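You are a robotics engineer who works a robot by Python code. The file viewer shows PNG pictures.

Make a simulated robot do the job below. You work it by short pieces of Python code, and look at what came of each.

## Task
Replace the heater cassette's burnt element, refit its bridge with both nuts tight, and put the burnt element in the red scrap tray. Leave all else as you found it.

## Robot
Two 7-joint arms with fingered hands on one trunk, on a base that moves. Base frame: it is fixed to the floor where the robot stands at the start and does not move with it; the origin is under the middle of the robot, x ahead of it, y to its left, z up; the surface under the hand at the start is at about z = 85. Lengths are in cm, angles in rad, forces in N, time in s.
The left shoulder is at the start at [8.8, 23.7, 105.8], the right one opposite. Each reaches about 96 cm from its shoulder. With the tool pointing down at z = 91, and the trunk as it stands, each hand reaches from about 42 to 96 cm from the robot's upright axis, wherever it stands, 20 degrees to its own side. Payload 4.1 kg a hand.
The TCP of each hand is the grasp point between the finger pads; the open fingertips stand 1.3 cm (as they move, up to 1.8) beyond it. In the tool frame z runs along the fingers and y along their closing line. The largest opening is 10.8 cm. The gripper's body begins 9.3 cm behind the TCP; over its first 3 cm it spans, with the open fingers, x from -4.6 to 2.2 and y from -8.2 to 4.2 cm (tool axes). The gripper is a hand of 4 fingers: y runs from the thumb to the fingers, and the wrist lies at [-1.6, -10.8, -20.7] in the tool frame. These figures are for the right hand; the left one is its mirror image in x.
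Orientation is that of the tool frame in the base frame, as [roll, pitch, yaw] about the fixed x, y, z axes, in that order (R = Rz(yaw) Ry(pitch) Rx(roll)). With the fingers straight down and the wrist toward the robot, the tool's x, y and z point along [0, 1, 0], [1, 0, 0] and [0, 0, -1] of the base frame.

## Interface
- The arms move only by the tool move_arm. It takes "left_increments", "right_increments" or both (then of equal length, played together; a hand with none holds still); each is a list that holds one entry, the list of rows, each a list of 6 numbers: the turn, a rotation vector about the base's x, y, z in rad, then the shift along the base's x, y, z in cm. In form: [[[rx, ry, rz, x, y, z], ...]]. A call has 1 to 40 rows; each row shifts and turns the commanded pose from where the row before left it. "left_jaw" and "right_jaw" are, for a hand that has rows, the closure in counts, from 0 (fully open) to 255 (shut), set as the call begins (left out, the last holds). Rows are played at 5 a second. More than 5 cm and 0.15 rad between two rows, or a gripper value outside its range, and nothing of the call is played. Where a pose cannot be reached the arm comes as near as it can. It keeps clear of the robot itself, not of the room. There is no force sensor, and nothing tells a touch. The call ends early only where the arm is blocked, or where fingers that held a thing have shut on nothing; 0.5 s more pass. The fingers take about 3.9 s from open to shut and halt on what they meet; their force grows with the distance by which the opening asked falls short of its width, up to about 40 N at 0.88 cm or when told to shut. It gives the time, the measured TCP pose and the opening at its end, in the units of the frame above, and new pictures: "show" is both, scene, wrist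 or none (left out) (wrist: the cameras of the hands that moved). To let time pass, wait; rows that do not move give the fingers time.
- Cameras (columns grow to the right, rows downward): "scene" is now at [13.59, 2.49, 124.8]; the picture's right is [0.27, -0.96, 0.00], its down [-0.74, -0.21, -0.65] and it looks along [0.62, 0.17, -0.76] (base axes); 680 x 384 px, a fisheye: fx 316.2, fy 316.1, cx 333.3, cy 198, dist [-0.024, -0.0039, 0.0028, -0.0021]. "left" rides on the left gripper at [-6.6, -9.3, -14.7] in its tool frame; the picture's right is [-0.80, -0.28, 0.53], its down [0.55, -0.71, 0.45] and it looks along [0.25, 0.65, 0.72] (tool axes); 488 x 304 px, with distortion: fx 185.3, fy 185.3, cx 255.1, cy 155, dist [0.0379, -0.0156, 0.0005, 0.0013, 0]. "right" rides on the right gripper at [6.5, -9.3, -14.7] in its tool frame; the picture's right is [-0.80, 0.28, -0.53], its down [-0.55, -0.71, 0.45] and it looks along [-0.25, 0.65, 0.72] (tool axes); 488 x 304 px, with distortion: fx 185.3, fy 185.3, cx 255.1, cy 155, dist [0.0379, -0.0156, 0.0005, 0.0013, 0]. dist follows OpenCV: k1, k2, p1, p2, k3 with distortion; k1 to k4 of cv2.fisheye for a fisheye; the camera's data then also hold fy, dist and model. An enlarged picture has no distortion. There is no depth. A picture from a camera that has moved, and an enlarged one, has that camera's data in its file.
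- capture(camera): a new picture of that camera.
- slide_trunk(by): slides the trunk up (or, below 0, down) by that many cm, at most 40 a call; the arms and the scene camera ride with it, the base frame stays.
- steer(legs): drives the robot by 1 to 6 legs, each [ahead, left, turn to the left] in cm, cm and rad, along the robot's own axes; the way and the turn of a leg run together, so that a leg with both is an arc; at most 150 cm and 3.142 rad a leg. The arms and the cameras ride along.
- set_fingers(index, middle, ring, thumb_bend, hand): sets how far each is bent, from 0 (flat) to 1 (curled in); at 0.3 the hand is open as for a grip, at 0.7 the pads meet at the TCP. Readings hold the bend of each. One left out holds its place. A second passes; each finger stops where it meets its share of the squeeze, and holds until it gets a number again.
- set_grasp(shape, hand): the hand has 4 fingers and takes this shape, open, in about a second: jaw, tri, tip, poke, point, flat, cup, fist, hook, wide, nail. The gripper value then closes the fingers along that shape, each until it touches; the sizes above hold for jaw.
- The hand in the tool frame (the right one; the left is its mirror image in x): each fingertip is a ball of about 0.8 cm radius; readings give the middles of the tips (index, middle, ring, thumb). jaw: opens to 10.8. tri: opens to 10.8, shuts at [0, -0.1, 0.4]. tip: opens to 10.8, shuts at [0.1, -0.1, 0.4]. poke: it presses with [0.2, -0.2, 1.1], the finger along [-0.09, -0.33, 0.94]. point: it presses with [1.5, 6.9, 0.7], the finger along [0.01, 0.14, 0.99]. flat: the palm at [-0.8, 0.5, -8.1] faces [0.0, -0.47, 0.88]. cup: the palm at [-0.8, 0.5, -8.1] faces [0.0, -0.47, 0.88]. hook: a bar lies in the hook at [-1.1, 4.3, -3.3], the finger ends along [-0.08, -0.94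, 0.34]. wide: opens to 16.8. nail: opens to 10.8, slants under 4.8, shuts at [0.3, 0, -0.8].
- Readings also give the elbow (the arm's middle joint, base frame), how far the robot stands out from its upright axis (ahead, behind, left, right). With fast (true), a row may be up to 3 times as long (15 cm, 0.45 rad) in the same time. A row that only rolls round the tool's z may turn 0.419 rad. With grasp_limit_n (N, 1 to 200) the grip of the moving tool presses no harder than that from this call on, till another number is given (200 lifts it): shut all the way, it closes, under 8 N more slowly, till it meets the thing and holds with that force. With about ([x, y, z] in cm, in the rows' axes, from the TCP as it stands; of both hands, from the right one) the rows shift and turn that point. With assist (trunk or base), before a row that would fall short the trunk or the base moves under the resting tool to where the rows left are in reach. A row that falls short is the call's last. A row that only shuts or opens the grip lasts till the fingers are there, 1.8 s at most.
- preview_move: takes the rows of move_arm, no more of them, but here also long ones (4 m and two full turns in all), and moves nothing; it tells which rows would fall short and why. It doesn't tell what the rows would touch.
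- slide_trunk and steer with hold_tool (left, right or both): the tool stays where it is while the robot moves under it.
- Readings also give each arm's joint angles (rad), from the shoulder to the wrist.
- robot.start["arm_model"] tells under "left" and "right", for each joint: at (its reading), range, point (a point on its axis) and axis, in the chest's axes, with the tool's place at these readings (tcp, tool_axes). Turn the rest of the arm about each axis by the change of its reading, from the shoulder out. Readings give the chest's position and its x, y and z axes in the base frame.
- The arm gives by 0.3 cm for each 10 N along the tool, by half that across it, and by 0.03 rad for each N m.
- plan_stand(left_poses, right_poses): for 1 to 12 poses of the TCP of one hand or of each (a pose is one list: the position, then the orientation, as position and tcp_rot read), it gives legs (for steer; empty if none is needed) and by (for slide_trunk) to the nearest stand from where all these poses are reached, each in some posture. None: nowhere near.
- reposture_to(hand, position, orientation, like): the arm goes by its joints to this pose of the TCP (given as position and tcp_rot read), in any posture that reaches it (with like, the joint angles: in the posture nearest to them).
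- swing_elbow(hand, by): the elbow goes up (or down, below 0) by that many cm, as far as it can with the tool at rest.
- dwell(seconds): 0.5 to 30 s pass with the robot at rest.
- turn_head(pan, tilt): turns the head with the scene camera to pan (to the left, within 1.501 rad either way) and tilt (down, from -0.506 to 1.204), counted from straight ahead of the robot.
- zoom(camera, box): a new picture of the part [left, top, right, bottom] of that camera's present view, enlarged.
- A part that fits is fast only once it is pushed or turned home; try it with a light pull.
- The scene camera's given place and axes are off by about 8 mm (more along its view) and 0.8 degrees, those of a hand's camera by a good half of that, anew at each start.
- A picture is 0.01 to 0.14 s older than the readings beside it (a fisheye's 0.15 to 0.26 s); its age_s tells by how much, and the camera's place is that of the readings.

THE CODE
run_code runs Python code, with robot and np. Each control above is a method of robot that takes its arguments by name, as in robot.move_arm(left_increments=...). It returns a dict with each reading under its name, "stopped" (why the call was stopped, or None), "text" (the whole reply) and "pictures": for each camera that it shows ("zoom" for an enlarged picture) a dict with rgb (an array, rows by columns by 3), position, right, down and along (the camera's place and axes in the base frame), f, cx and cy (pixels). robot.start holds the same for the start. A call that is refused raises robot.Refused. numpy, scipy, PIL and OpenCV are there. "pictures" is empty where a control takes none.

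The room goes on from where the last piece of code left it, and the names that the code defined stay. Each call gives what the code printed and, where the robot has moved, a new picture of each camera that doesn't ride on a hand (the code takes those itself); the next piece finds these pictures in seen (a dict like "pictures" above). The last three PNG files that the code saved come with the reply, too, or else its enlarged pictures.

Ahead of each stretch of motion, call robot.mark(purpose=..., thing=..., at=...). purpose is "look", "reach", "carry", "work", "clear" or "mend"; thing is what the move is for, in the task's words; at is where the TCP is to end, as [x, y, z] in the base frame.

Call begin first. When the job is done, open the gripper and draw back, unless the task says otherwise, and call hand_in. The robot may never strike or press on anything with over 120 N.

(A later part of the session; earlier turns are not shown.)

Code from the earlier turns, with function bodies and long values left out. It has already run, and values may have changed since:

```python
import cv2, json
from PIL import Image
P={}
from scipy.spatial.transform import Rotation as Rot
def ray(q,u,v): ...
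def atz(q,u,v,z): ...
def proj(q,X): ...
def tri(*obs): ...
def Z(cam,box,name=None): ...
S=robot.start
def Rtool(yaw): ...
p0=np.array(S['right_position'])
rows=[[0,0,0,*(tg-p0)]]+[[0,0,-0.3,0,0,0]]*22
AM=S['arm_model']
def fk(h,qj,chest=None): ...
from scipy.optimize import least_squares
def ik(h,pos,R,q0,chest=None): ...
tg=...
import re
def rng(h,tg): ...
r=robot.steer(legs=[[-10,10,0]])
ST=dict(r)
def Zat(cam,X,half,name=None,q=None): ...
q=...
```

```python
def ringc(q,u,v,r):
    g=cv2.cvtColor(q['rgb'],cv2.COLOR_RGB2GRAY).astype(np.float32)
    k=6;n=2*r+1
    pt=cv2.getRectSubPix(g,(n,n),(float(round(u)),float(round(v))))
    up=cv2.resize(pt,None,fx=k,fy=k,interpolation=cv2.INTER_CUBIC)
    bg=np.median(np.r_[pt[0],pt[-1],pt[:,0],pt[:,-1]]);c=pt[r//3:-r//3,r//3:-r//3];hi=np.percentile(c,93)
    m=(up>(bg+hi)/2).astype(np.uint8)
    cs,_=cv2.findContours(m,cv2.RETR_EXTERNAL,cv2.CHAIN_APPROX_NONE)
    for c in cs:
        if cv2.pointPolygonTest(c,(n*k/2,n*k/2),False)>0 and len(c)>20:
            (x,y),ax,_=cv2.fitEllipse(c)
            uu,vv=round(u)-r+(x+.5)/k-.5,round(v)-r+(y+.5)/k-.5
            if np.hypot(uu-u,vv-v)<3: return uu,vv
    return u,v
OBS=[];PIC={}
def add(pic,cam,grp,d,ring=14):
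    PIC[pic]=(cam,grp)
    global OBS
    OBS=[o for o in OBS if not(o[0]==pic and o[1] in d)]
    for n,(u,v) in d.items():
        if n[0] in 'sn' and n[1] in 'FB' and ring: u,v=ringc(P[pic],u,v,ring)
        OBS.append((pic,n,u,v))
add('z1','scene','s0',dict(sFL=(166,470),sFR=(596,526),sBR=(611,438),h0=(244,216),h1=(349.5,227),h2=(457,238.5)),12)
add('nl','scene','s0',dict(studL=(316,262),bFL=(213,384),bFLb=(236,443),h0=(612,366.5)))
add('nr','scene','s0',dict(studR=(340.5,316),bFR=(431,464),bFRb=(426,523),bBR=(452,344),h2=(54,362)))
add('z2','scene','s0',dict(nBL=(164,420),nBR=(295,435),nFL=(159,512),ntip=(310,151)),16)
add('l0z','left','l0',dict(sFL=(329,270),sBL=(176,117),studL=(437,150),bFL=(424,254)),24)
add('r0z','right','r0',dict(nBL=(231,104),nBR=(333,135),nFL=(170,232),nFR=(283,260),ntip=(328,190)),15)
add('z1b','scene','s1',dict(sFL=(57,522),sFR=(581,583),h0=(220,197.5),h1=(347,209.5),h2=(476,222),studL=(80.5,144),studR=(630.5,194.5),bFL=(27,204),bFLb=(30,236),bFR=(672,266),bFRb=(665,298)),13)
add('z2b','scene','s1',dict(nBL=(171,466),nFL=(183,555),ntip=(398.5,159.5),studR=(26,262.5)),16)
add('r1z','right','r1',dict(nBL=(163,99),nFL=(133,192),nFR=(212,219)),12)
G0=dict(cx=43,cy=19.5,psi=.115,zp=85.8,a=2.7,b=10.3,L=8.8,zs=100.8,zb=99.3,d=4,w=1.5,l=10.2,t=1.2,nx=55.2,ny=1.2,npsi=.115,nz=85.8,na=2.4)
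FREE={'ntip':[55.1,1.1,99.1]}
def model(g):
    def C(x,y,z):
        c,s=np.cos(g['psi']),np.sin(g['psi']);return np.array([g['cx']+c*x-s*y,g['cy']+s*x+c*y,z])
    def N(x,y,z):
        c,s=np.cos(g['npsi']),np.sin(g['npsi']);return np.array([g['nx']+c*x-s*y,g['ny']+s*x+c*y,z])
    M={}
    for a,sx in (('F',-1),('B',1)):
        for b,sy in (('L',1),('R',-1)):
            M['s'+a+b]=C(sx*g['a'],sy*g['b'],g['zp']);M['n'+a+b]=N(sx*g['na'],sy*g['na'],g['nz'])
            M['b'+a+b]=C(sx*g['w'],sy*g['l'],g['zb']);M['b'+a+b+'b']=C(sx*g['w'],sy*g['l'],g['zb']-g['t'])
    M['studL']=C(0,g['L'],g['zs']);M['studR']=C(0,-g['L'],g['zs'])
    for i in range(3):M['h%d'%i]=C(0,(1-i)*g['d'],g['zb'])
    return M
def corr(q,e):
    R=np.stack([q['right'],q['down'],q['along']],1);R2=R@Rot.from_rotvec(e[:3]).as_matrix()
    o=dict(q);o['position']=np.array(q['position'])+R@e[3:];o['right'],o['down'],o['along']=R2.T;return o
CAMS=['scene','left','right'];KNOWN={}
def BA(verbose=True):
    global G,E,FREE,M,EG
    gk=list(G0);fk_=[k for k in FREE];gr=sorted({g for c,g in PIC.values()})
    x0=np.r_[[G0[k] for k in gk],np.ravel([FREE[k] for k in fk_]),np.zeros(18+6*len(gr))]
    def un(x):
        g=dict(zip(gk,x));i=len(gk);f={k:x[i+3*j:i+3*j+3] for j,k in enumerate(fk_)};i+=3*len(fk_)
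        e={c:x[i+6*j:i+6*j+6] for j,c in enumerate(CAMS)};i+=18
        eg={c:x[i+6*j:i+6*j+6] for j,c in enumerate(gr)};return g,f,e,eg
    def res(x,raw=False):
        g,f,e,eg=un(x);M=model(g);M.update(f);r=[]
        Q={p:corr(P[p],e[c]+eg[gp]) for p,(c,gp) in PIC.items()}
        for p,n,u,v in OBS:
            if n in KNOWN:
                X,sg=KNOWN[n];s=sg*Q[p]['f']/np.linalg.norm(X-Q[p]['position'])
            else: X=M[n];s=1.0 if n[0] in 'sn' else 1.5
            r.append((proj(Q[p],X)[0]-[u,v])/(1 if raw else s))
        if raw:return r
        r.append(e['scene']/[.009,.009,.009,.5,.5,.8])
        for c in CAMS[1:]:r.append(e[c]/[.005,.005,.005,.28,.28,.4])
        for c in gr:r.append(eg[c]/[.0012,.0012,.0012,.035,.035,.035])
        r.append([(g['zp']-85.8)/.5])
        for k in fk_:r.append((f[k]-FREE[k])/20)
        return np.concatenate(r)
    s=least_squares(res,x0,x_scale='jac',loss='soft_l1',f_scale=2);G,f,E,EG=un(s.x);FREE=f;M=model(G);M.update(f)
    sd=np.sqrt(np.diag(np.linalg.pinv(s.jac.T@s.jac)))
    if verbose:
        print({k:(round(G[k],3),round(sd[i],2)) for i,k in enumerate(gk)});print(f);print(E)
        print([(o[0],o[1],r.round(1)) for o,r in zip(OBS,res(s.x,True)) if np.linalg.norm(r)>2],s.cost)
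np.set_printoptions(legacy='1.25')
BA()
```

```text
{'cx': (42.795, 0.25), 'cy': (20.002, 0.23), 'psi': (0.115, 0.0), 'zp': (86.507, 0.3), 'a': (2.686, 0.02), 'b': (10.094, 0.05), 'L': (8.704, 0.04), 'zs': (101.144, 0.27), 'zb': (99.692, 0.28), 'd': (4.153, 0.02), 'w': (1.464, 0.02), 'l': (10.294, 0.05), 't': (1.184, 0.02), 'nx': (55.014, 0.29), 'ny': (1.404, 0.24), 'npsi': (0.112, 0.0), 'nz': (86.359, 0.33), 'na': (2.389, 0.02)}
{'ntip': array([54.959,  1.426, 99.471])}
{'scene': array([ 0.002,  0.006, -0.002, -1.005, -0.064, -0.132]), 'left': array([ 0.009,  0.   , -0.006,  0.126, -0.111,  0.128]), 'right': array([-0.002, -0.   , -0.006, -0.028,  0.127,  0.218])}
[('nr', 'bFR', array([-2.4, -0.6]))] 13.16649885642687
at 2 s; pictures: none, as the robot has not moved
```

```python
def CQ(name_or_q,cam=None):
    if isinstance(name_or_q,str):
        if name_or_q in PIC:
            c,g=PIC[name_or_q];return corr(P[name_or_q],E[c]+EG.get(g,0))
        return corr(P[name_or_q],E[cam])
    return corr(name_or_q,E[cam])
def zon(q,u,v,xy):
    o,d=ray(q,u,v);t=(np.array(xy[:2])-o[:2])@d[:2]/(d[:2]@d[:2]);return o+t*d
q=CQ('nr');sR=M['studR'];print(sR,M['studL'])
a=atz(q,248,322,101.05);b=atz(q,434,322,101.05);print('nut dia',np.linalg.norm(a-b))
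print('top centre',zon(q,341,314,sR))
dv=(q['position']-sR)[:2];dv/=np.linalg.norm(dv)
print('knurl top/bottom',zon(q,340,377,sR[:2]+dv*1.45),zon(q,340,427,sR[:2]+dv*1.45))
def pose(h): return np.array(ST[h+'_position']),Rot.from_euler('xyz',ST[h+'_tcp_rot'])
def yawof(R): return (R*Rtool(0).inv()).as_euler('xyz')
CMD={h:list(pose(h)) for h in ('left','right')}
def upd(r,hs=('left','right'),quiet=False):
    ST.update({k:v for k,v in r.items() if k!='pictures'})
    if r.get('stopped'):print('STOPPED',r['stopped'],r['text'])
    if quiet:return
    for h in hs:
        p,R=pose(h);print('t',ST['time_s'],h,p,'err',p-CMD[h][0],'rot',yawof(R),'rerr',(R*CMD[h][1].inv()).as_rotvec(),'open',ST[h+'_opening'],'\n   tips',ST[h+'_fingertips'],'q',ST[h+'_joint angles'],'elbow',ST[h+'_elbow'])
def rows_for(h,poses):
    p,R=CMD[h];rows=[]
    for p2,R2 in poses:
        rows.append([float(x) for x in np.r_[(R2*R.inv()).as_rotvec(),np.array(p2)-p]]);p,R=np.array(p2,float),R2
    return rows
def prev(h,poses):
    r=robot.preview_move(**{h+'_increments':[rows_for(h,poses)]});return 'every row is in reach' in r,r['text'].split('\n')[0]
def play(h,poses,jaw=None,quiet=False,check=True,**kw):
    if check:
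        ok,t=prev(h,poses)
        if not ok: raise RuntimeError(t)
    a={h+'_increments':[rows_for(h,poses)]}
    if jaw is not None:a[h+'_jaw']=int(jaw)
    r=robot.move_arm(**a,**kw);CMD[h]=[np.array(poses[-1][0],float),poses[-1][1]];upd(r,(h,),quiet)
    if r.get('stopped'):raise RuntimeError('stopped')
    return r
def cnt(op):return int(round(255*(1-op/10.8)))
def tips(h):
    p,R=pose(h);return p+R.apply(np.array(ST[h+'_fingertips']))
def yawpath(p0,y0,p1,y1,n):
    return [(np.array(p0)+(np.array(p1)-p0)*s,Rtool(y0+(y1-y0)*s)) for s in np.arange(1,n+1)/n]
APP=yawpath(CMD['right'][0],0,[sR[0],sR[1],105.5],-3.6,26)
print(prev('right',APP))
robot.mark(purpose='reach',thing='right bridge nut',at=[float(sR[0]),float(sR[1]),101.3])
r=robot.set_grasp(shape='tri',hand='right');upd(r,('right',))
r=play('right',APP[:12],jaw=cnt(5),show='wrist')
q=r['pictures']['right'];P['r2']=q;Image.fromarray(q['rgb']).resize((976,608),Image.LANCZOS).save('a.png')
```

```text
[ 43.79   11.355 101.144] [ 41.799  28.649 101.144]
nut dia 2.828781027346166
top centre [ 43.791  11.352 101.181]
knurl top/bottom [ 42.387  10.988 101.134] [ 42.39   10.975 100.19 ]
(False, "right hand would fall short: row 14, 15, 16, 17, 18, 19, 20, 21, 22, 23, 24, 25, 26 (row 14: the arm would meet the robot's body; short by 0.6 cm and 0.14 rad; another posture of the arm reaches the last pose; with assist the robot looks for a place from which the rows are in reach)")
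t 2.9 right [ 52.03  12.84 118.66] err [-0.13  0.1   0.02] rot [-0.001  0.003  0.   ] rerr [ 0.    -0.002  0.   ] open 10.55 
   tips [[0.99, 6.09, 0.43], [-0.99, 6.23, 0.4], [-2.71, -0.93, -5.39], [-0.7, -6.1, 0.16]] q [1.984, 0.648, -1.019, 1.255, -1.792, 1.747, -2.143] elbow [32.07, -18.43, 126.63]
t 6.5 right [ 48.16  12.14 112.69] err [-0.137  0.039  0.115] rot [-0.002 -0.004 -1.661] rerr [-0.003  0.002  0.001] open 4.99 
   tips [[0.87, 3.28, 0.42], [-0.99, 3.27, 0.41], [-2.72, -0.72, -5.97], [-0.24, -3.32, 0.4]] q [2.417, 0.304, -2.185, 0.887, -0.836, 2.005, -0.869] elbow [25.11, -2.34, 134.04]
at 6 s; pictures: scene, a.png
```

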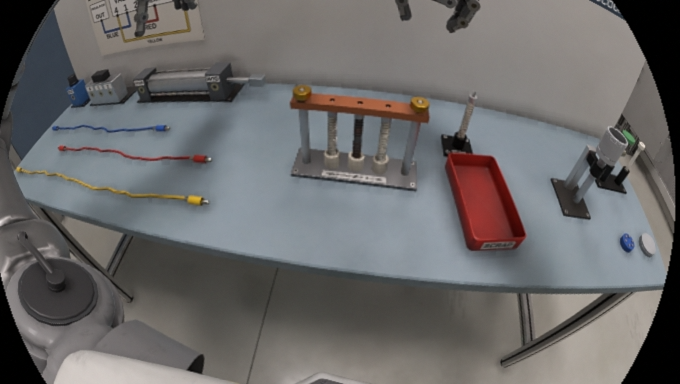

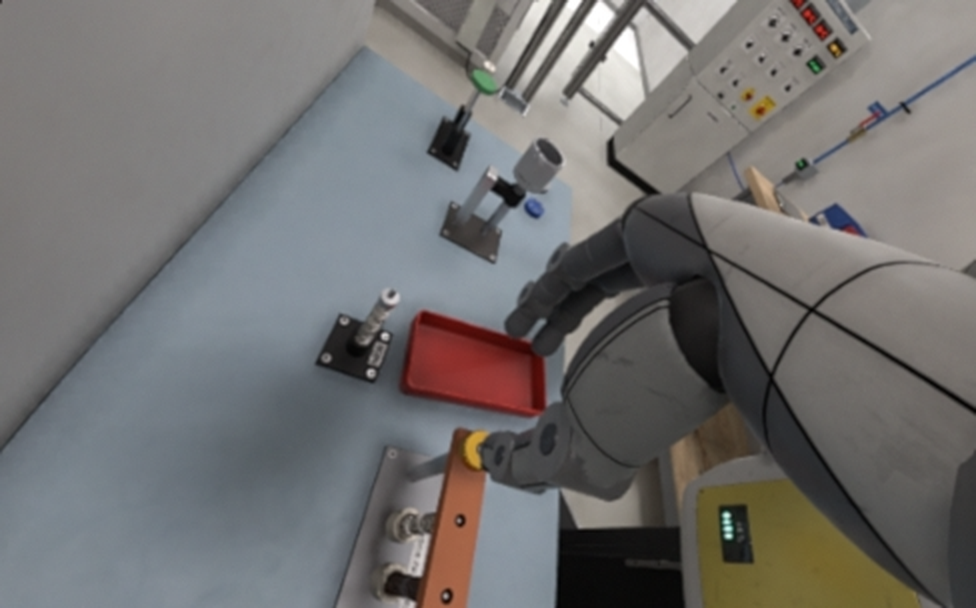

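```python
Z('right',[152,135,212,195],'r2a');Z('right',[170,205,270,304],'r2b');Z('scene',[385,0,490,60],'s2a')
for n in ('r2a','r2b'):
    q=CQ(n,'right');print({k:proj(q,X)[0].round(1) for k,X in M.items() if 0<proj(q,X)[0][0]<488 and 0<proj(q,X)[0][1]<308})
print(proj(CQ('s2a','scene'),tips('right')))
y0=yawof(CMD['right'][1])[2]
for zz in (104.5,101.1):
    pp=yawpath(CMD['right'][0],y0,[sR[0],sR[1],zz],y0-.3,4)+yawpath([sR[0],sR[1],zz],y0-.3,[sR[0],sR[1],zz],-4.2,8)
    print(prev('right',pp))
```

```text
{'nFL': array([249. , 259.6]), 'nFR': array([285.4, 166.2]), 'nBL': array([134.9, 219.8]), 'nBR': array([180.4, 125. ]), 'ntip': array([307.1,  45. ])}
{'sFR': array([237.5,  86.2]), 'bFR': array([317.7,  38.5]), 'bFRb': array([306.7,  43.1]), 'sBR': array([162.2,  65.9]), 'bBR': array([267.3,  22.4]), 'bBRb': array([257.4,  27.6]), 'studR': array([301.1,  57. ]), 'h1': array([247.3, 281. ]), 'h2': array([268.2, 166.2])}
[[382.508 340.459]
 [376.261 363.041]
 [279.997  34.696]
 [123.349 321.915]]
(True, 'every row is in reach')
(True, 'every row is in reach')
at 6 s; pictures: scene, 062_zoom.png, 063_zoom.png, 064_zoom.png
```

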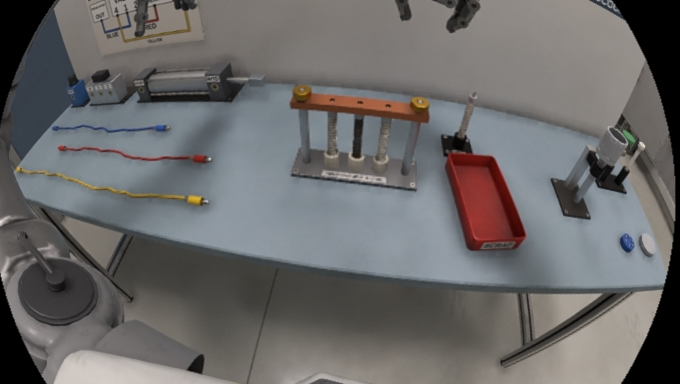

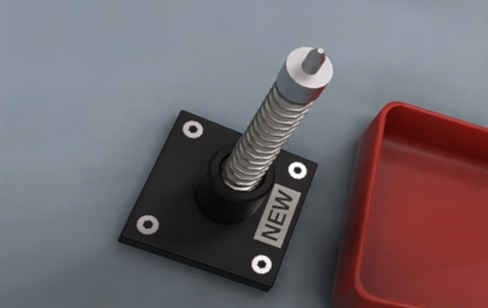

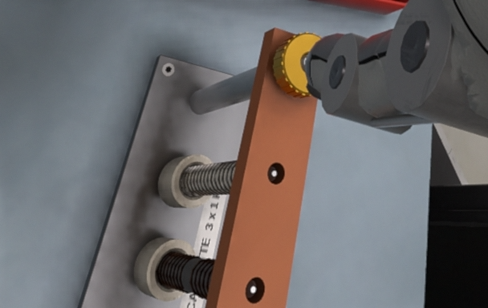

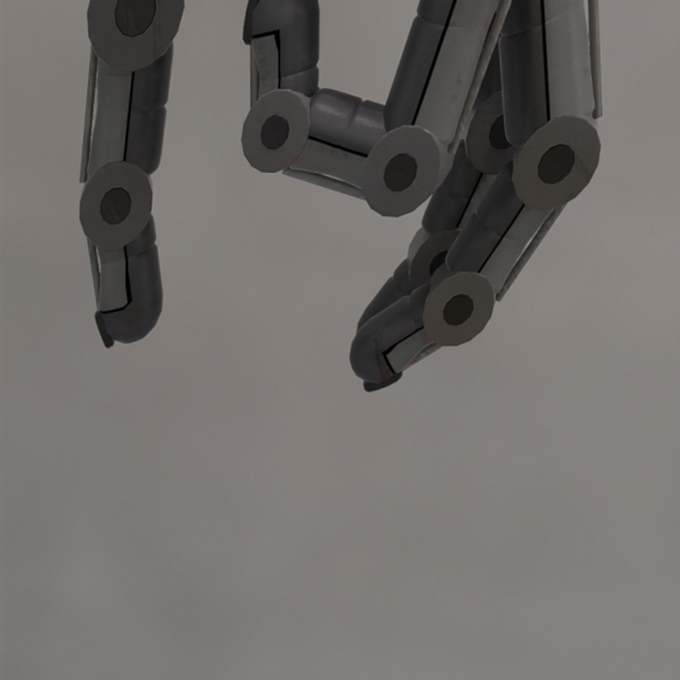

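```python
add('r2a','right','r2',dict(nFL=(261.5,264),nFR=(297,170),nBL=(147,224.5),nBR=(192,129),ntip=(320.5,50)),15)
add('r2b','right','r2',dict(sBR=(168,69.5),bBR=(274,28),h2=(276,173),h1=(255,290)),9)
T=tips('right');KNOWN['k1']=(T[3],.12);KNOWN['k2']=(T[1],.12)
add('s2a','scene','s2',dict(k1=(132,314),k2=(379,355)))
BA();sR=M['studR'];print(sR)
pp=yawpath(CMD['right'][0],y0,[sR[0],sR[1],105.5],y0-.4,4)+yawpath([sR[0],sR[1],105.5],y0-.4,[sR[0],sR[1],103.5],-3.6,11)
r=play('right',pp,jaw=cnt(4.4),show='wrist')
q=r['pictures']['right'];P['r3']=q;Image.fromarray(q['rgb']).resize((976,608),Image.LANCZOS).save('a.png')
def save(q,n,k=1):
    im=Image.fromarray(q['rgb']);im.resize((im.width*k,im.height*k),Image.LANCZOS).save(n+'.png')
save(Zat('scene',sR+[0,0,1.5],40,'s3a'),'b');print(proj(CQ('s3a','scene'),tips('right')),proj(CQ('s3a','scene'),sR))
```

```text
{'cx': (42.645, 0.09), 'cy': (20.256, 0.07), 'psi': (0.114, 0.0), 'zp': (86.36, 0.15), 'a': (2.69, 0.02), 'b': (10.114, 0.05), 'L': (8.717, 0.04), 'zs': (101.032, 0.11), 'zb': (99.578, 0.11), 'd': (4.159, 0.02), 'w': (1.467, 0.02), 'l': (10.308, 0.04), 't': (1.185, 0.02), 'nx': (54.774, 0.07), 'ny': (1.623, 0.08), 'npsi': (0.113, 0.0), 'nz': (86.282, 0.16), 'na': (2.385, 0.01)}
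{'ntip': array([54.777,  1.639, 99.37 ])}
{'scene': array([ 0.001,  0.007, -0.001, -1.324,  0.057, -0.171]), 'left': array([ 0.009, -0.   , -0.004,  0.016,  0.144,  0.163]), 'right': array([-0.004, -0.004, -0.01 , -0.307,  0.155,  0.336])}
[('nr', 'bFR', array([-2.3, -0.5])), ('s2a', 'k2', array([5.2, 1. ]))] 18.08485930866337
[ 43.632  11.596 101.032]
t 9.9 right [ 43.48  11.55 103.48] err [-0.152 -0.046 -0.02 ] rot [ 0.002 -0.001  2.678] rerr [-0.002  0.001 -0.005] open 4.44 
   tips [[0.91, 3.0, 0.4], [-1.09, 2.99, 0.34], [-2.74, -0.65, -5.83], [-0.24, -3.04, 0.28]] q [2.18, 0.613, -2.155, 1.293, -0.094, 1.524, 1.044] elbow [30.28, -15.83, 130.03]
[[330.986 435.438]
 [240.886 393.38 ]
 [340.078 -33.46 ]
 [441.604 287.781]] [[346.285 445.029]]
at 10 s; pictures: scene, a.png, b.png
```

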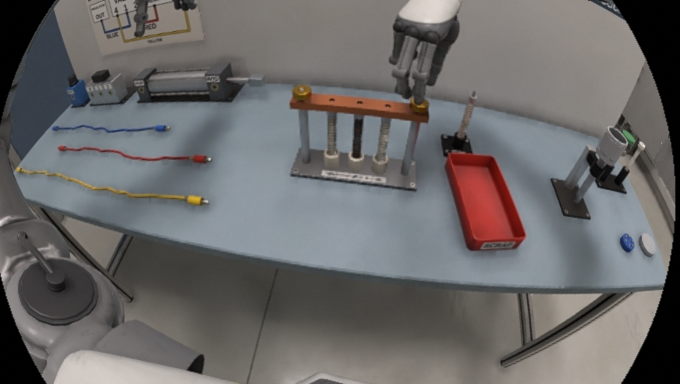

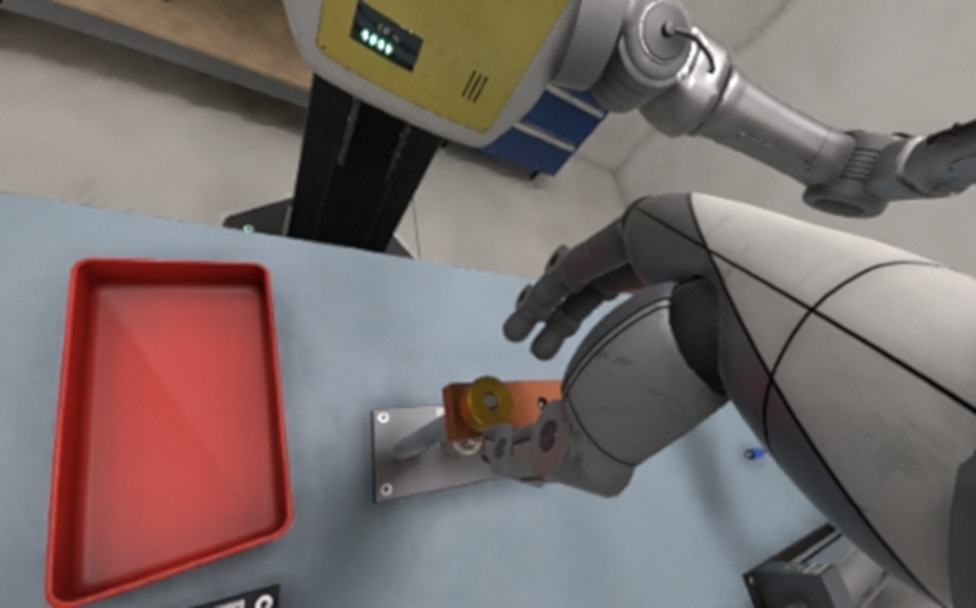

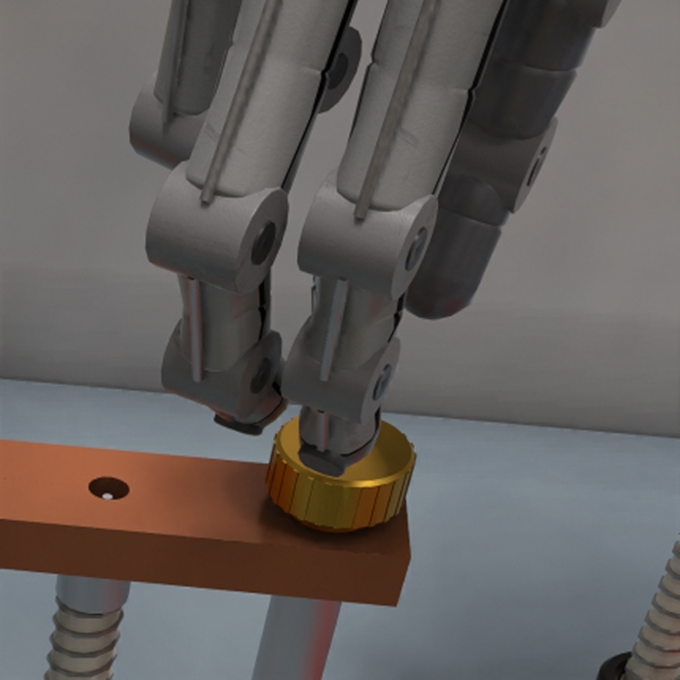

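```python
def pred(n,cam,extra={}):
    q=CQ(n,cam);H,W=q['rgb'].shape[:2];A=dict(M);A.update(extra)
    print(n,{k:tuple(proj(q,X)[0].round(1)) for k,X in A.items() if 0<proj(q,X)[0][0]<W and 0<proj(q,X)[0][1]<H})
def tipd(h):return {'T%d'%i:t for i,t in enumerate(tips(h))}
Z('right',[180,185,285,255],'r3a');Z('right',[215,145,300,215],'r3b')
pred('r3a','right',tipd('right'));pred('r3b','right',tipd('right'));pred('s3a','scene',tipd('right'))
```

```text
r3a {'sFL': (468.9, 71.8), 'sFR': (63.4, 103.3), 'bFR': (211.8, 28.9), 'bFRb': (192.6, 42.7), 'sBR': (71.2, 261.8), 'bBR': (227.3, 151.9), 'bBRb': (206.3, 161.3), 'studR': (306.3, 68.8), 'h2': (418.4, 73.5), 'T3': (318.8, 171.7)}
r3b {'sFL': (357.3, 246.9), 'bFR': (102.5, 204.4), 'bFRb': (83.4, 218.0), 'studR': (196.1, 244.0), 'h1': (410.7, 240.8), 'h2': (307.3, 248.6), 'T0': (245.8, 90.2), 'T1': (310.6, 133.2)}
s3a {'bFR': (411.8, 555.7), 'bFRb': (397.3, 604.5), 'bBR': (404.6, 475.4), 'bBRb': (390.9, 523.8), 'studR': (346.3, 445.0), 'h2': (110.0, 487.0), 'T0': (331.0, 435.4), 'T1': (240.9, 393.4), 'T3': (441.6, 287.8)}
at 10 s; pictures: 073_zoom.png, 074_zoom.png
```

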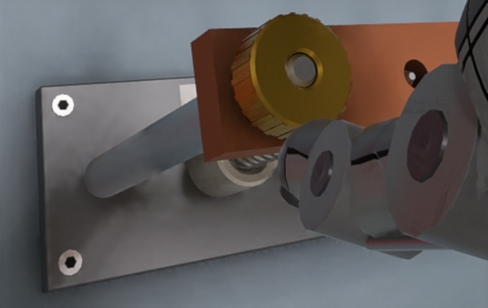

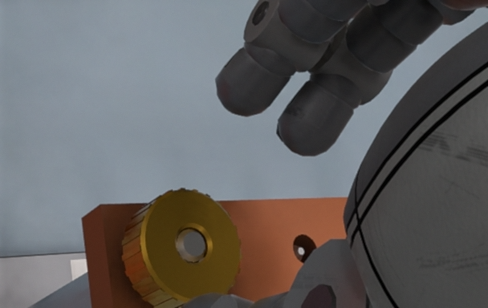

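```python
T=tips('right');KNOWN['k3']=(T[0],.08);KNOWN['k4']=(T[1],.08);KNOWN['k5']=(T[3],.1)
add('r3a','right','r3',dict(sFR=(63,104.5),sBR=(70,262),studR=(303,69),h2=(415,73),bFR=(209.5,30),bFRb=(191,43),bBRb=(204,162)),16)
add('r3b','right','r3',dict(k3=(244,88),k4=(305,128)))
add('s3a','scene','s3',dict(k5=(440,285),bFR=(410,557),bFRb=(396,606),h2=(108.5,489)))
BA();sR=M['studR'];print(sR,M['studL'])
q=CQ('nr');print('knurl top/bottom',zon(q,340,377,sR[:2]+dv*1.42),zon(q,340,427,sR[:2]+dv*1.42))
# centre of a 2.85 nut between three balls
def cen3(t,rad):
    t=np.array(t)[[0,1,3],:2]
    s=least_squares(lambda x:np.linalg.norm(t-x[:2],axis=1)-x[2],[0,0,2]);return s.x
print(cen3(ST['right_fingertips'],0))
```

```text
{'cx': (42.663, 0.05), 'cy': (20.271, 0.05), 'psi': (0.113, 0.0), 'zp': (86.291, 0.1), 'a': (2.687, 0.02), 'b': (10.12, 0.04), 'L': (8.727, 0.03), 'zs': (100.968, 0.06), 'zb': (99.512, 0.06), 'd': (4.163, 0.02), 'w': (1.468, 0.01), 'l': (10.316, 0.03), 't': (1.184, 0.02), 'nx': (54.788, 0.05), 'ny': (1.614, 0.05), 'npsi': (0.112, 0.0), 'nz': (86.235, 0.11), 'na': (2.388, 0.01)}
{'ntip': array([54.776,  1.627, 99.331])}
{'scene': array([ 0.002,  0.008, -0.001, -1.359,  0.137, -0.144]), 'left': array([ 0.009, -0.   , -0.004,  0.036,  0.179,  0.235]), 'right': array([-0.004, -0.003, -0.008, -0.276,  0.187,  0.326])}
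[('nr', 'bFR', array([-2.4, -0.7])), ('s2a', 'k2', array([5. , 0.4])), ('r3b', 'k4', array([3.6, 3.9])), ('s3a', 'k5', array([0.9, 2.1]))] 21.510229840817953
[ 43.649  11.6   100.968] [ 41.677  28.942 100.968]
knurl top/bottom [ 42.273  11.247 100.929] [42.277 11.235 99.981]
[-0.075  0.058  3.102]
at 10 s; pictures: none, as the robot has not moved
```

```python
CMD['right'][0]=CMD['right'][0]+[-.14,.02,.03]
GC={'right':np.array([-.08,.06,0]),'left':np.array([.08,.06,0])}
def npose(h,xy,z,yaw):
    R=Rtool(yaw);return (np.array([xy[0],xy[1],z])-R.apply(GC[h]),R)
play('right',[npose('right',sR,102,-3.6),npose('right',sR,100.9,-3.6)])
robot.mark(purpose='work',thing='right bridge nut',at=[float(sR[0]),float(sR[1]),100.9])
play('right',[npose('right',sR,100.9,-3.6)],jaw=255,grasp_limit_n=30)
def look(h,X,tag,hs=32):
    a=Zat('scene',np.array(X),hs,'s'+tag)
    b=Z(h,[215,145,311,215] if h=='right' else [200,145,296,215],h[0]+tag)
    return a,b
look('right',sR,'4');print(cen3(ST['right_fingertips'],0))
```

```text
t 10.7 right [ 43.52  11.56 101.  ] err [-0.147  0.058  0.1  ] rot [-0.001 -0.002  2.682] rerr [ 0.002  0.001 -0.001] open 4.44 
   tips [[0.91, 3.0, 0.4], [-1.09, 2.99, 0.34], [-2.74, -0.65, -5.83], [-0.24, -3.04, 0.28]] q [2.149, 0.613, -2.154, 1.323, -0.115, 1.477, 1.028] elbow [30.97, -16.14, 128.96]
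t 12.4 right [ 43.48  11.39 101.02] err [-0.187 -0.112  0.12 ] rot [-0.003  0.001  2.682] rerr [ 0.002 -0.002 -0.001] open 1.77 
   tips [[1.09, 1.26, 0.37], [-1.01, 1.69, 0.41], [-2.74, -0.7, -6.37], [0.01, -1.78, 0.23]] q [2.149, 0.613, -2.155, 1.321, -0.117, 1.477, 1.028] elbow [30.97, -16.14, 128.96]
[-0.257  0.027  1.826]
at 12 s; pictures: scene, 080_zoom.png, 081_zoom.png
```

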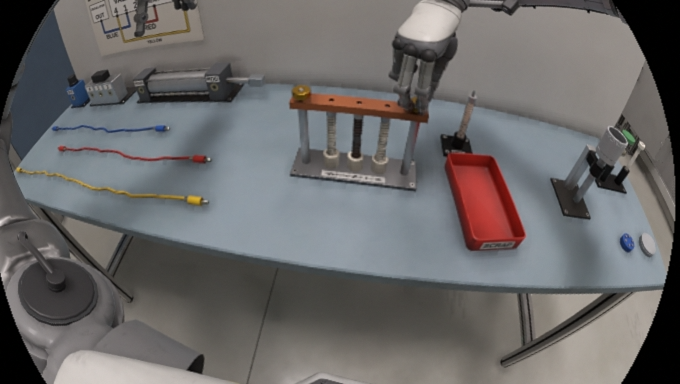

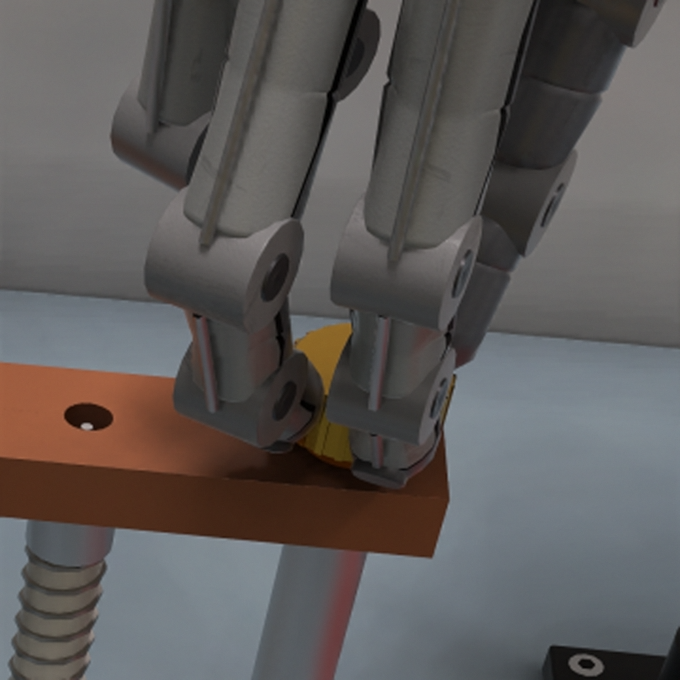

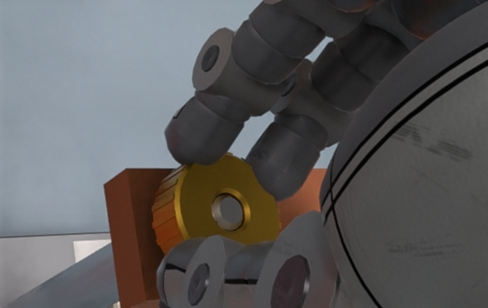

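```python
pred('r4','right',tipd('right'))
q=CQ('r4','right')
for uv in [(193,137),(274,170),(228,209)]:
    for z in (100.6,100.95):print(z,atz(q,*uv,z)-sR)
print(tips('right')-sR, ST['right_bend'])
def circ(c,r,n=60):
    a=np.linspace(0,2*np.pi,n);return np.array(c)+np.stack([r*np.cos(a),r*np.sin(a),0*a],1)
def draw(n,cam,curves,out,k=2):
    q=CQ(n,cam);im=cv2.resize(q['rgb'],None,fx=k,fy=k,interpolation=cv2.INTER_CUBIC)
    for c in curves:
        uv=(proj(q,c)+.5)*k-.5
        if len(uv)==1:cv2.circle(im,tuple(np.round(uv[0]).astype(int)),3,(0,255,0),-1)
        else:cv2.polylines(im,[np.round(uv*16).astype(np.int32)],False,(0,255,0),1,cv2.LINE_AA,4)
    Image.fromarray(im).save(out+'.png')
draw('r4','right',[circ(sR,1.41),circ(sR-[0,0,1],1.41)]+[t for t in tips('right')],'a')
```

```text
r4 {'sFL': (363.9, 234.3), 'bFR': (126.0, 170.8), 'bFRb': (103.3, 186.9), 'bBR': (145.4, 300.7), 'studR': (228.9, 212.5), 'h1': (442.1, 218.0), 'h2': (337.9, 223.3), 'T0': (190.9, 139.2), 'T1': (265.2, 171.7), 'T3': (191.2, 277.5)}
100.6 [-1.868 -0.536 -0.368]
100.95 [-1.702 -0.766 -0.018]
100.6 [-1.317  1.73  -0.368]
100.95 [-1.164  1.446 -0.018]
100.6 [-0.216  0.245 -0.368]
100.95 [-0.089 -0.004 -0.018]
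[[-1.781 -0.628 -0.322]
 [-1.235  1.445 -0.356]
 [ 1.661  1.92   6.431]
 [ 1.423 -1.008 -0.177]] [0.67, 0.63, 0.98, 0.61]
at 12 s; pictures: a.png
```

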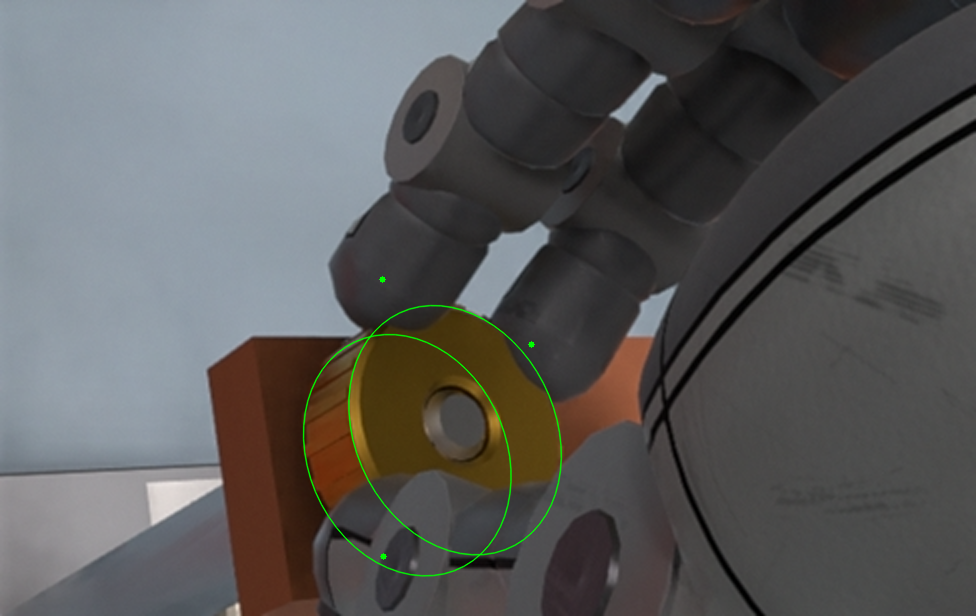

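```python
def turn(h,xy,z0,y0,z1,y1,step=.3):
    n=int(np.ceil(abs(y1-y0)/step-1e-6))+1
    w=np.ones(n);w[0]=w[-1]=.5;s=np.cumsum(w)/w.sum()
    return [npose(h,xy,z0+(z1-z0)*t,y0+(y1-y0)*t) for t in s]
try:
    play('right',turn('right',sR,100.9,-3.6,100.95,-1.5))
except robot.Refused as e: print('refused',e)
look('right',sR,'5');print(cen3(ST['right_fingertips'],0))
draw('r5','right',[circ(sR,1.41),circ(sR-[0,0,1],1.41)]+[t for t in tips('right')],'a')
draw('s5','scene',[circ(sR,1.41),circ(sR-[0,0,1],1.41)]+[t for t in tips('right')],'b',1)
```

```text
t 14.5 right [ 43.99  11.64 101.47] err [ 0.266 -0.026  0.52 ] rot [ 0.008  0.001 -1.504] rerr [ 0.001 -0.008 -0.004] open 1.37 
   tips [[0.91, 1.04, 0.27], [-1.03, 1.59, 0.42], [-2.73, -0.5, -7.11], [0.11, -1.07, 0.13]] q [2.304, 0.412, -1.97, 1.333, -1.016, 1.782, -0.599] elbow [27.97, -7.08, 132.51]
[-0.345  0.309  1.452]
at 14 s; pictures: scene, a.png, b.png
```

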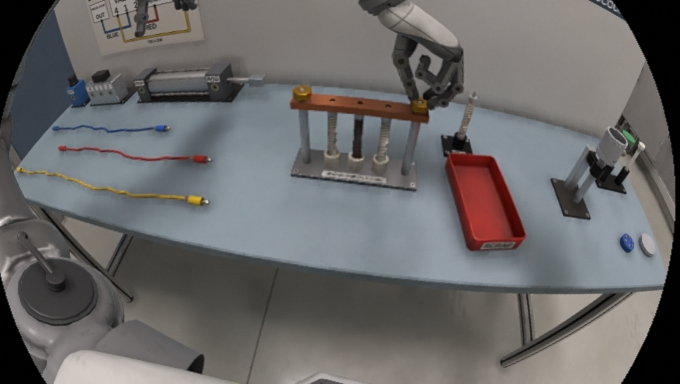

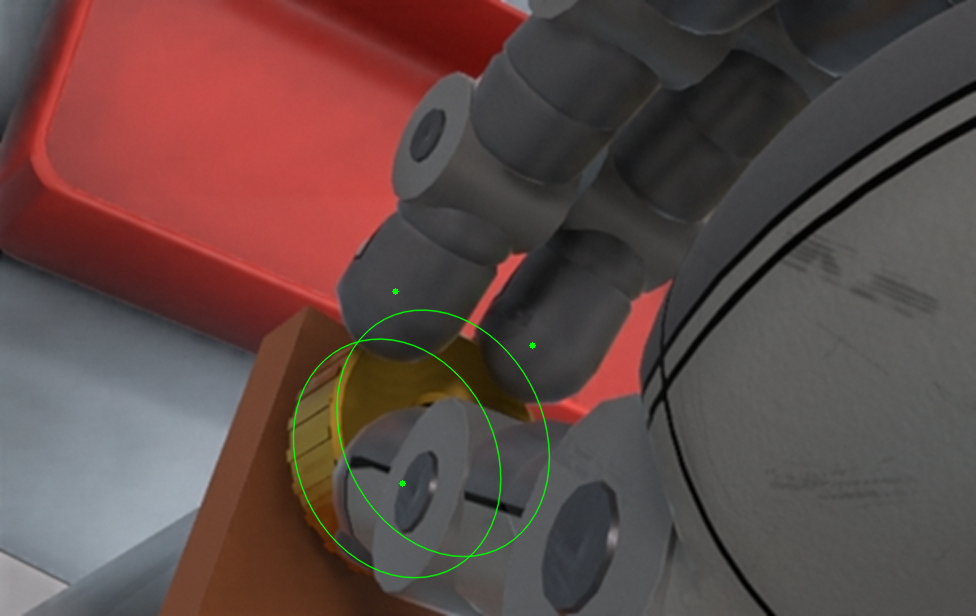

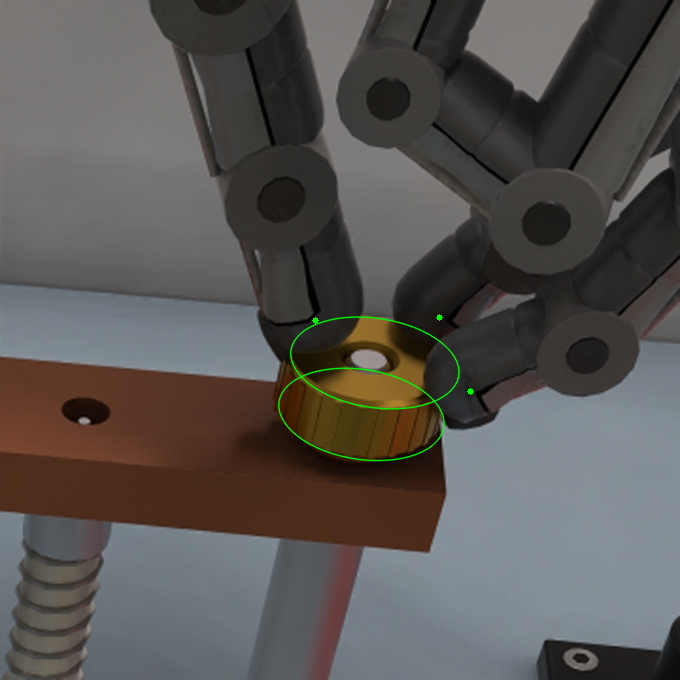

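```python
robot.mark(purpose='mend',thing='right bridge nut',at=[float(sR[0]),float(sR[1]),100.7])
play('right',[npose('right',sR,100.95,-1.5)],jaw=cnt(4.2))
look('right',sR,'6')
draw('s6','scene',[circ(sR,1.41),circ(sR-[0,0,1],1.41)]+[t for t in tips('right')],'b',1)
save(P['s6'],'a');save(P['r6'],'c',2)
```

```text
t 15.9 right [ 43.94  11.74 101.1 ] err [0.216 0.074 0.15 ] rot [-0.002 -0.003 -1.504] rerr [-0.003  0.002 -0.004] open 4.22 
   tips [[0.86, 2.85, 0.43], [-0.89, 2.83, 0.4], [-2.76, -0.76, -5.96], [-0.17, -2.8, 0.37]] q [2.297, 0.408, -1.972, 1.337, -1.012, 1.782, -0.597] elbow [28.32, -6.75, 132.37]
at 16 s; pictures: scene, b.png, a.png, c.png
```

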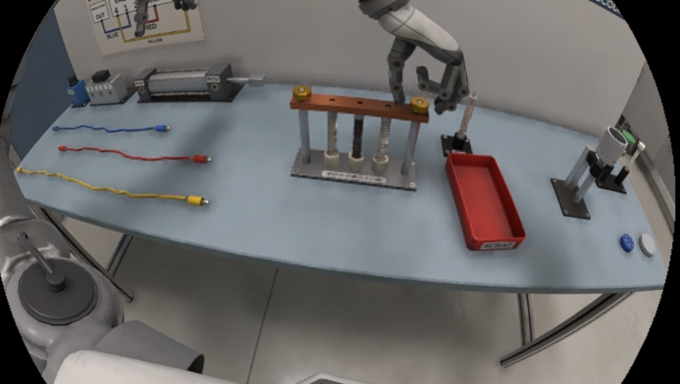

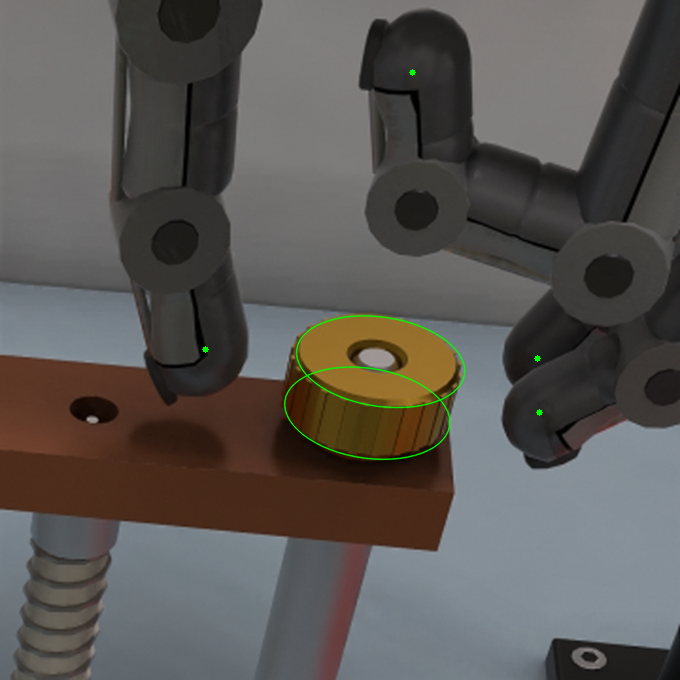

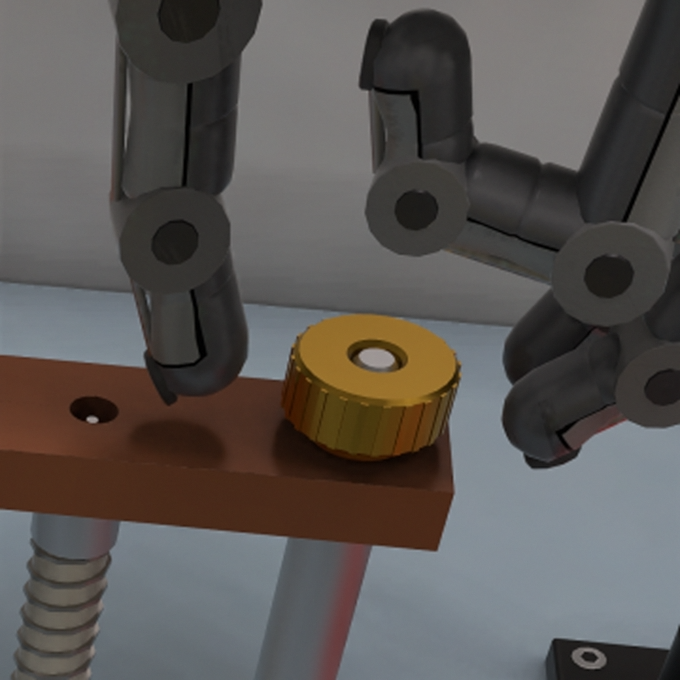

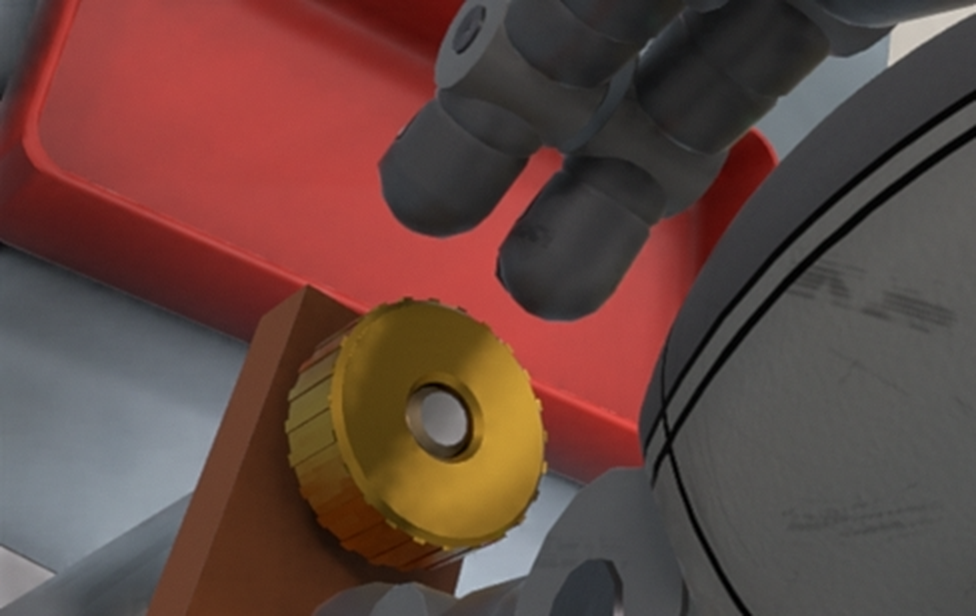

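```python
def virt(q,X,half=2.5,N=500):
    # re-render picture q as seen by an upright camera aimed at X; half = half-width in cm at X
    o=np.array(q['position']);a=np.array(X)-o;D=np.linalg.norm(a);a/=D
    rr=np.cross(a,[0,0,1.]);rr/=np.linalg.norm(rr);dd=np.cross(a,rr)
    g=(np.arange(N)-(N-1)/2)/N*2*half;U,V=np.meshgrid(g,g)
    Pt=np.array(X)+U[...,None]*rr+V[...,None]*dd
    uv=proj(q,Pt.reshape(-1,3)).reshape(N,N,2).astype(np.float32)
    return cv2.remap(q['rgb'],uv[...,0],uv[...,1],cv2.INTER_CUBIC)
def side(ims,n='a',grid=50):
    im=np.concatenate(ims,1).copy()
    if grid:
        for y in range(0,im.shape[0],grid):im[y,::6]=(0,255,0)
        for x in range(0,im.shape[1],grid):im[::6,x]=(0,255,0)
    Image.fromarray(im).save(n+'.png')
side([virt(CQ(n,'scene'),sR) for n in ('z1b','s3a','s6')])
```

```text
at 16 s; pictures: a.png
```

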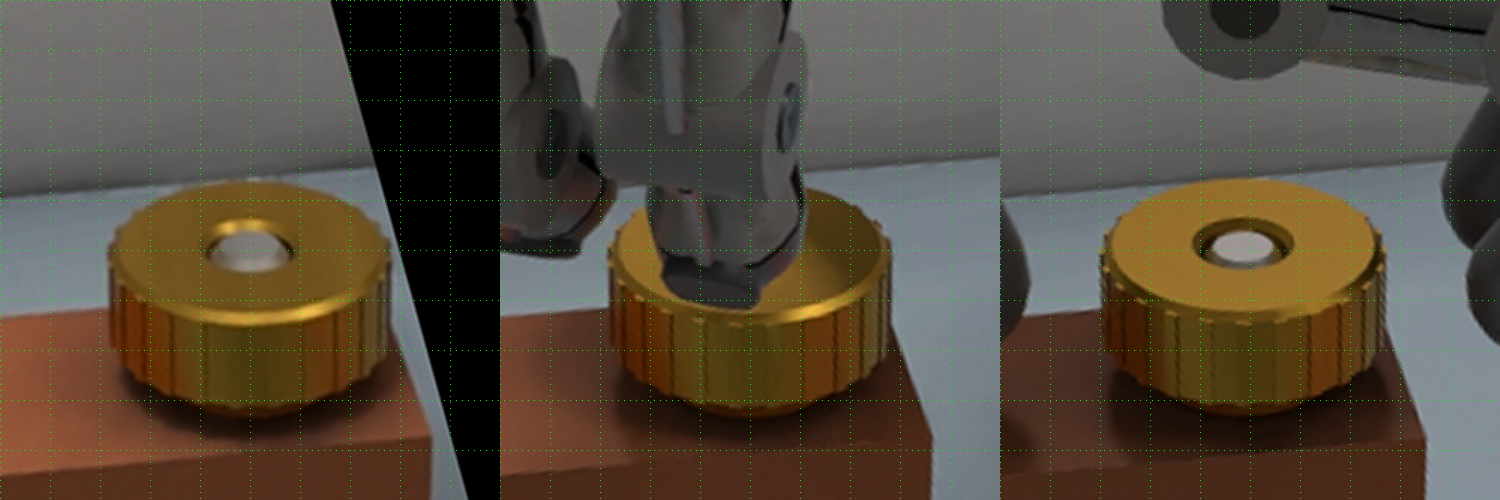

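```python
def cmdpos(h,n=5):
    out=[]
    for k in range(n):
        d=(k-(n-1)/2)*0.1/n
        r=robot.preview_move(**{h+'_increments':[[[0,0,0,d,d,d]]]})
        out.append(np.array(r[h+' fingertips at the last pose, as now bent (base frame)'])-d)
    return (np.mean(out,0)-tips(h))
print(cmdpos('right'));print(pose('right')[0]-CMD['right'][0]);print(cmdpos('left'))
print(ST['chest position'],ST['chest axes'],ST['robot x, y, heading'])
q=CQ('r6','right');print(atz(q,222,209,sR[2])-sR)
```

```text
[[-0.128 -0.133 -0.116]
 [-0.201 -0.056 -0.149]
 [-0.146 -0.05  -0.124]
 [-0.242  0.019 -0.083]]
[0.216 0.074 0.15 ]
[[-0.071 -0.246 -0.055]
 [-0.109 -0.136  0.08 ]
 [-0.117 -0.127  0.016]
 [-0.089 -0.162  0.085]]
[-9.61, 10.27, 104.89] [[1.0, 0.0001, -0.0036], [-0.0001, 1.0, -0.0023], [0.0036, 0.0023, 1.0]] [-10.38, 10.34, -0.001]
[0.018 0.359 0.   ]
at 16 s; pictures: scene
```

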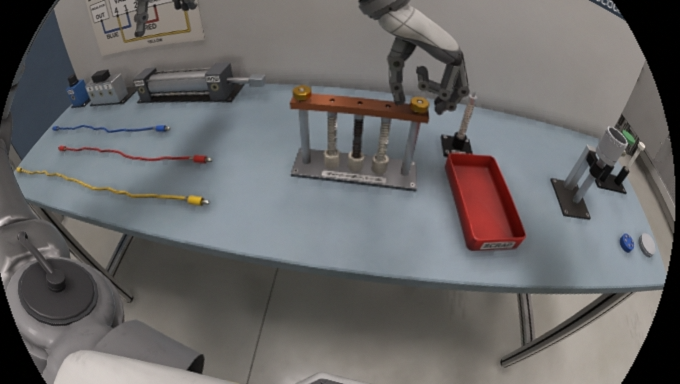

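```python
CMD['right'][0]=CMD['right'][0]+[.04,.02,.03]
GC['right']=np.array([-.1,0.,0]);GC['left']=np.array([.1,0.,0])
robot.mark(purpose='work',thing='right bridge nut',at=[float(sR[0]),float(sR[1]),100.6])
play('right',[npose('right',sR,100.55,-1.5)],jaw=255,grasp_limit_n=14)
print(cen3(ST['right_fingertips'],0))
look('right',sR,'7')
play('right',turn('right',sR,100.55,-1.5,100.6,0.7,.22))
print(cen3(ST['right_fingertips'],0))
look('right',sR,'8')
side([virt(CQ(n,'scene'),sR,3.5) for n in ('s6','s7','s8')])
side([P['r7']['rgb'],P['r8']['rgb']],'b',0)
```

```text
t 16.6 right [ 43.75  11.51 100.52] err [ 0.001 -0.097 -0.03 ] rot [-0.002 -0.003 -1.504] rerr [-0.003  0.002 -0.004] open 3.03 
   tips [[1.06, 2.22, 0.32], [-0.88, 2.12, 0.37], [-2.76, -0.76, -5.96], [-0.26, -2.46, 0.22]] q [2.292, 0.407, -1.972, 1.344, -1.016, 1.773, -0.59] elbow [28.22, -6.72, 132.13]
[ 0.205 -0.065  2.44 ]
t 19.4 right [ 43.62  11.68 100.55] err [ 0.036  0.003 -0.05 ] rot [-0.003 -0.006  0.706] rerr [ 0.001 -0.006  0.006] open 1.94 
   tips [[0.94, 1.63, 0.49], [-1.04, 1.73, 0.39], [-2.68, -0.35, -7.07], [-0.13, -1.93, 0.22]] q [2.037, 0.948, -1.616, 1.864, -1.464, 0.864, -2.435] elbow [27.78, -28.55, 128.03]
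[-0.134  0.012  1.942]
at 19 s; pictures: scene, a.png, b.png
```

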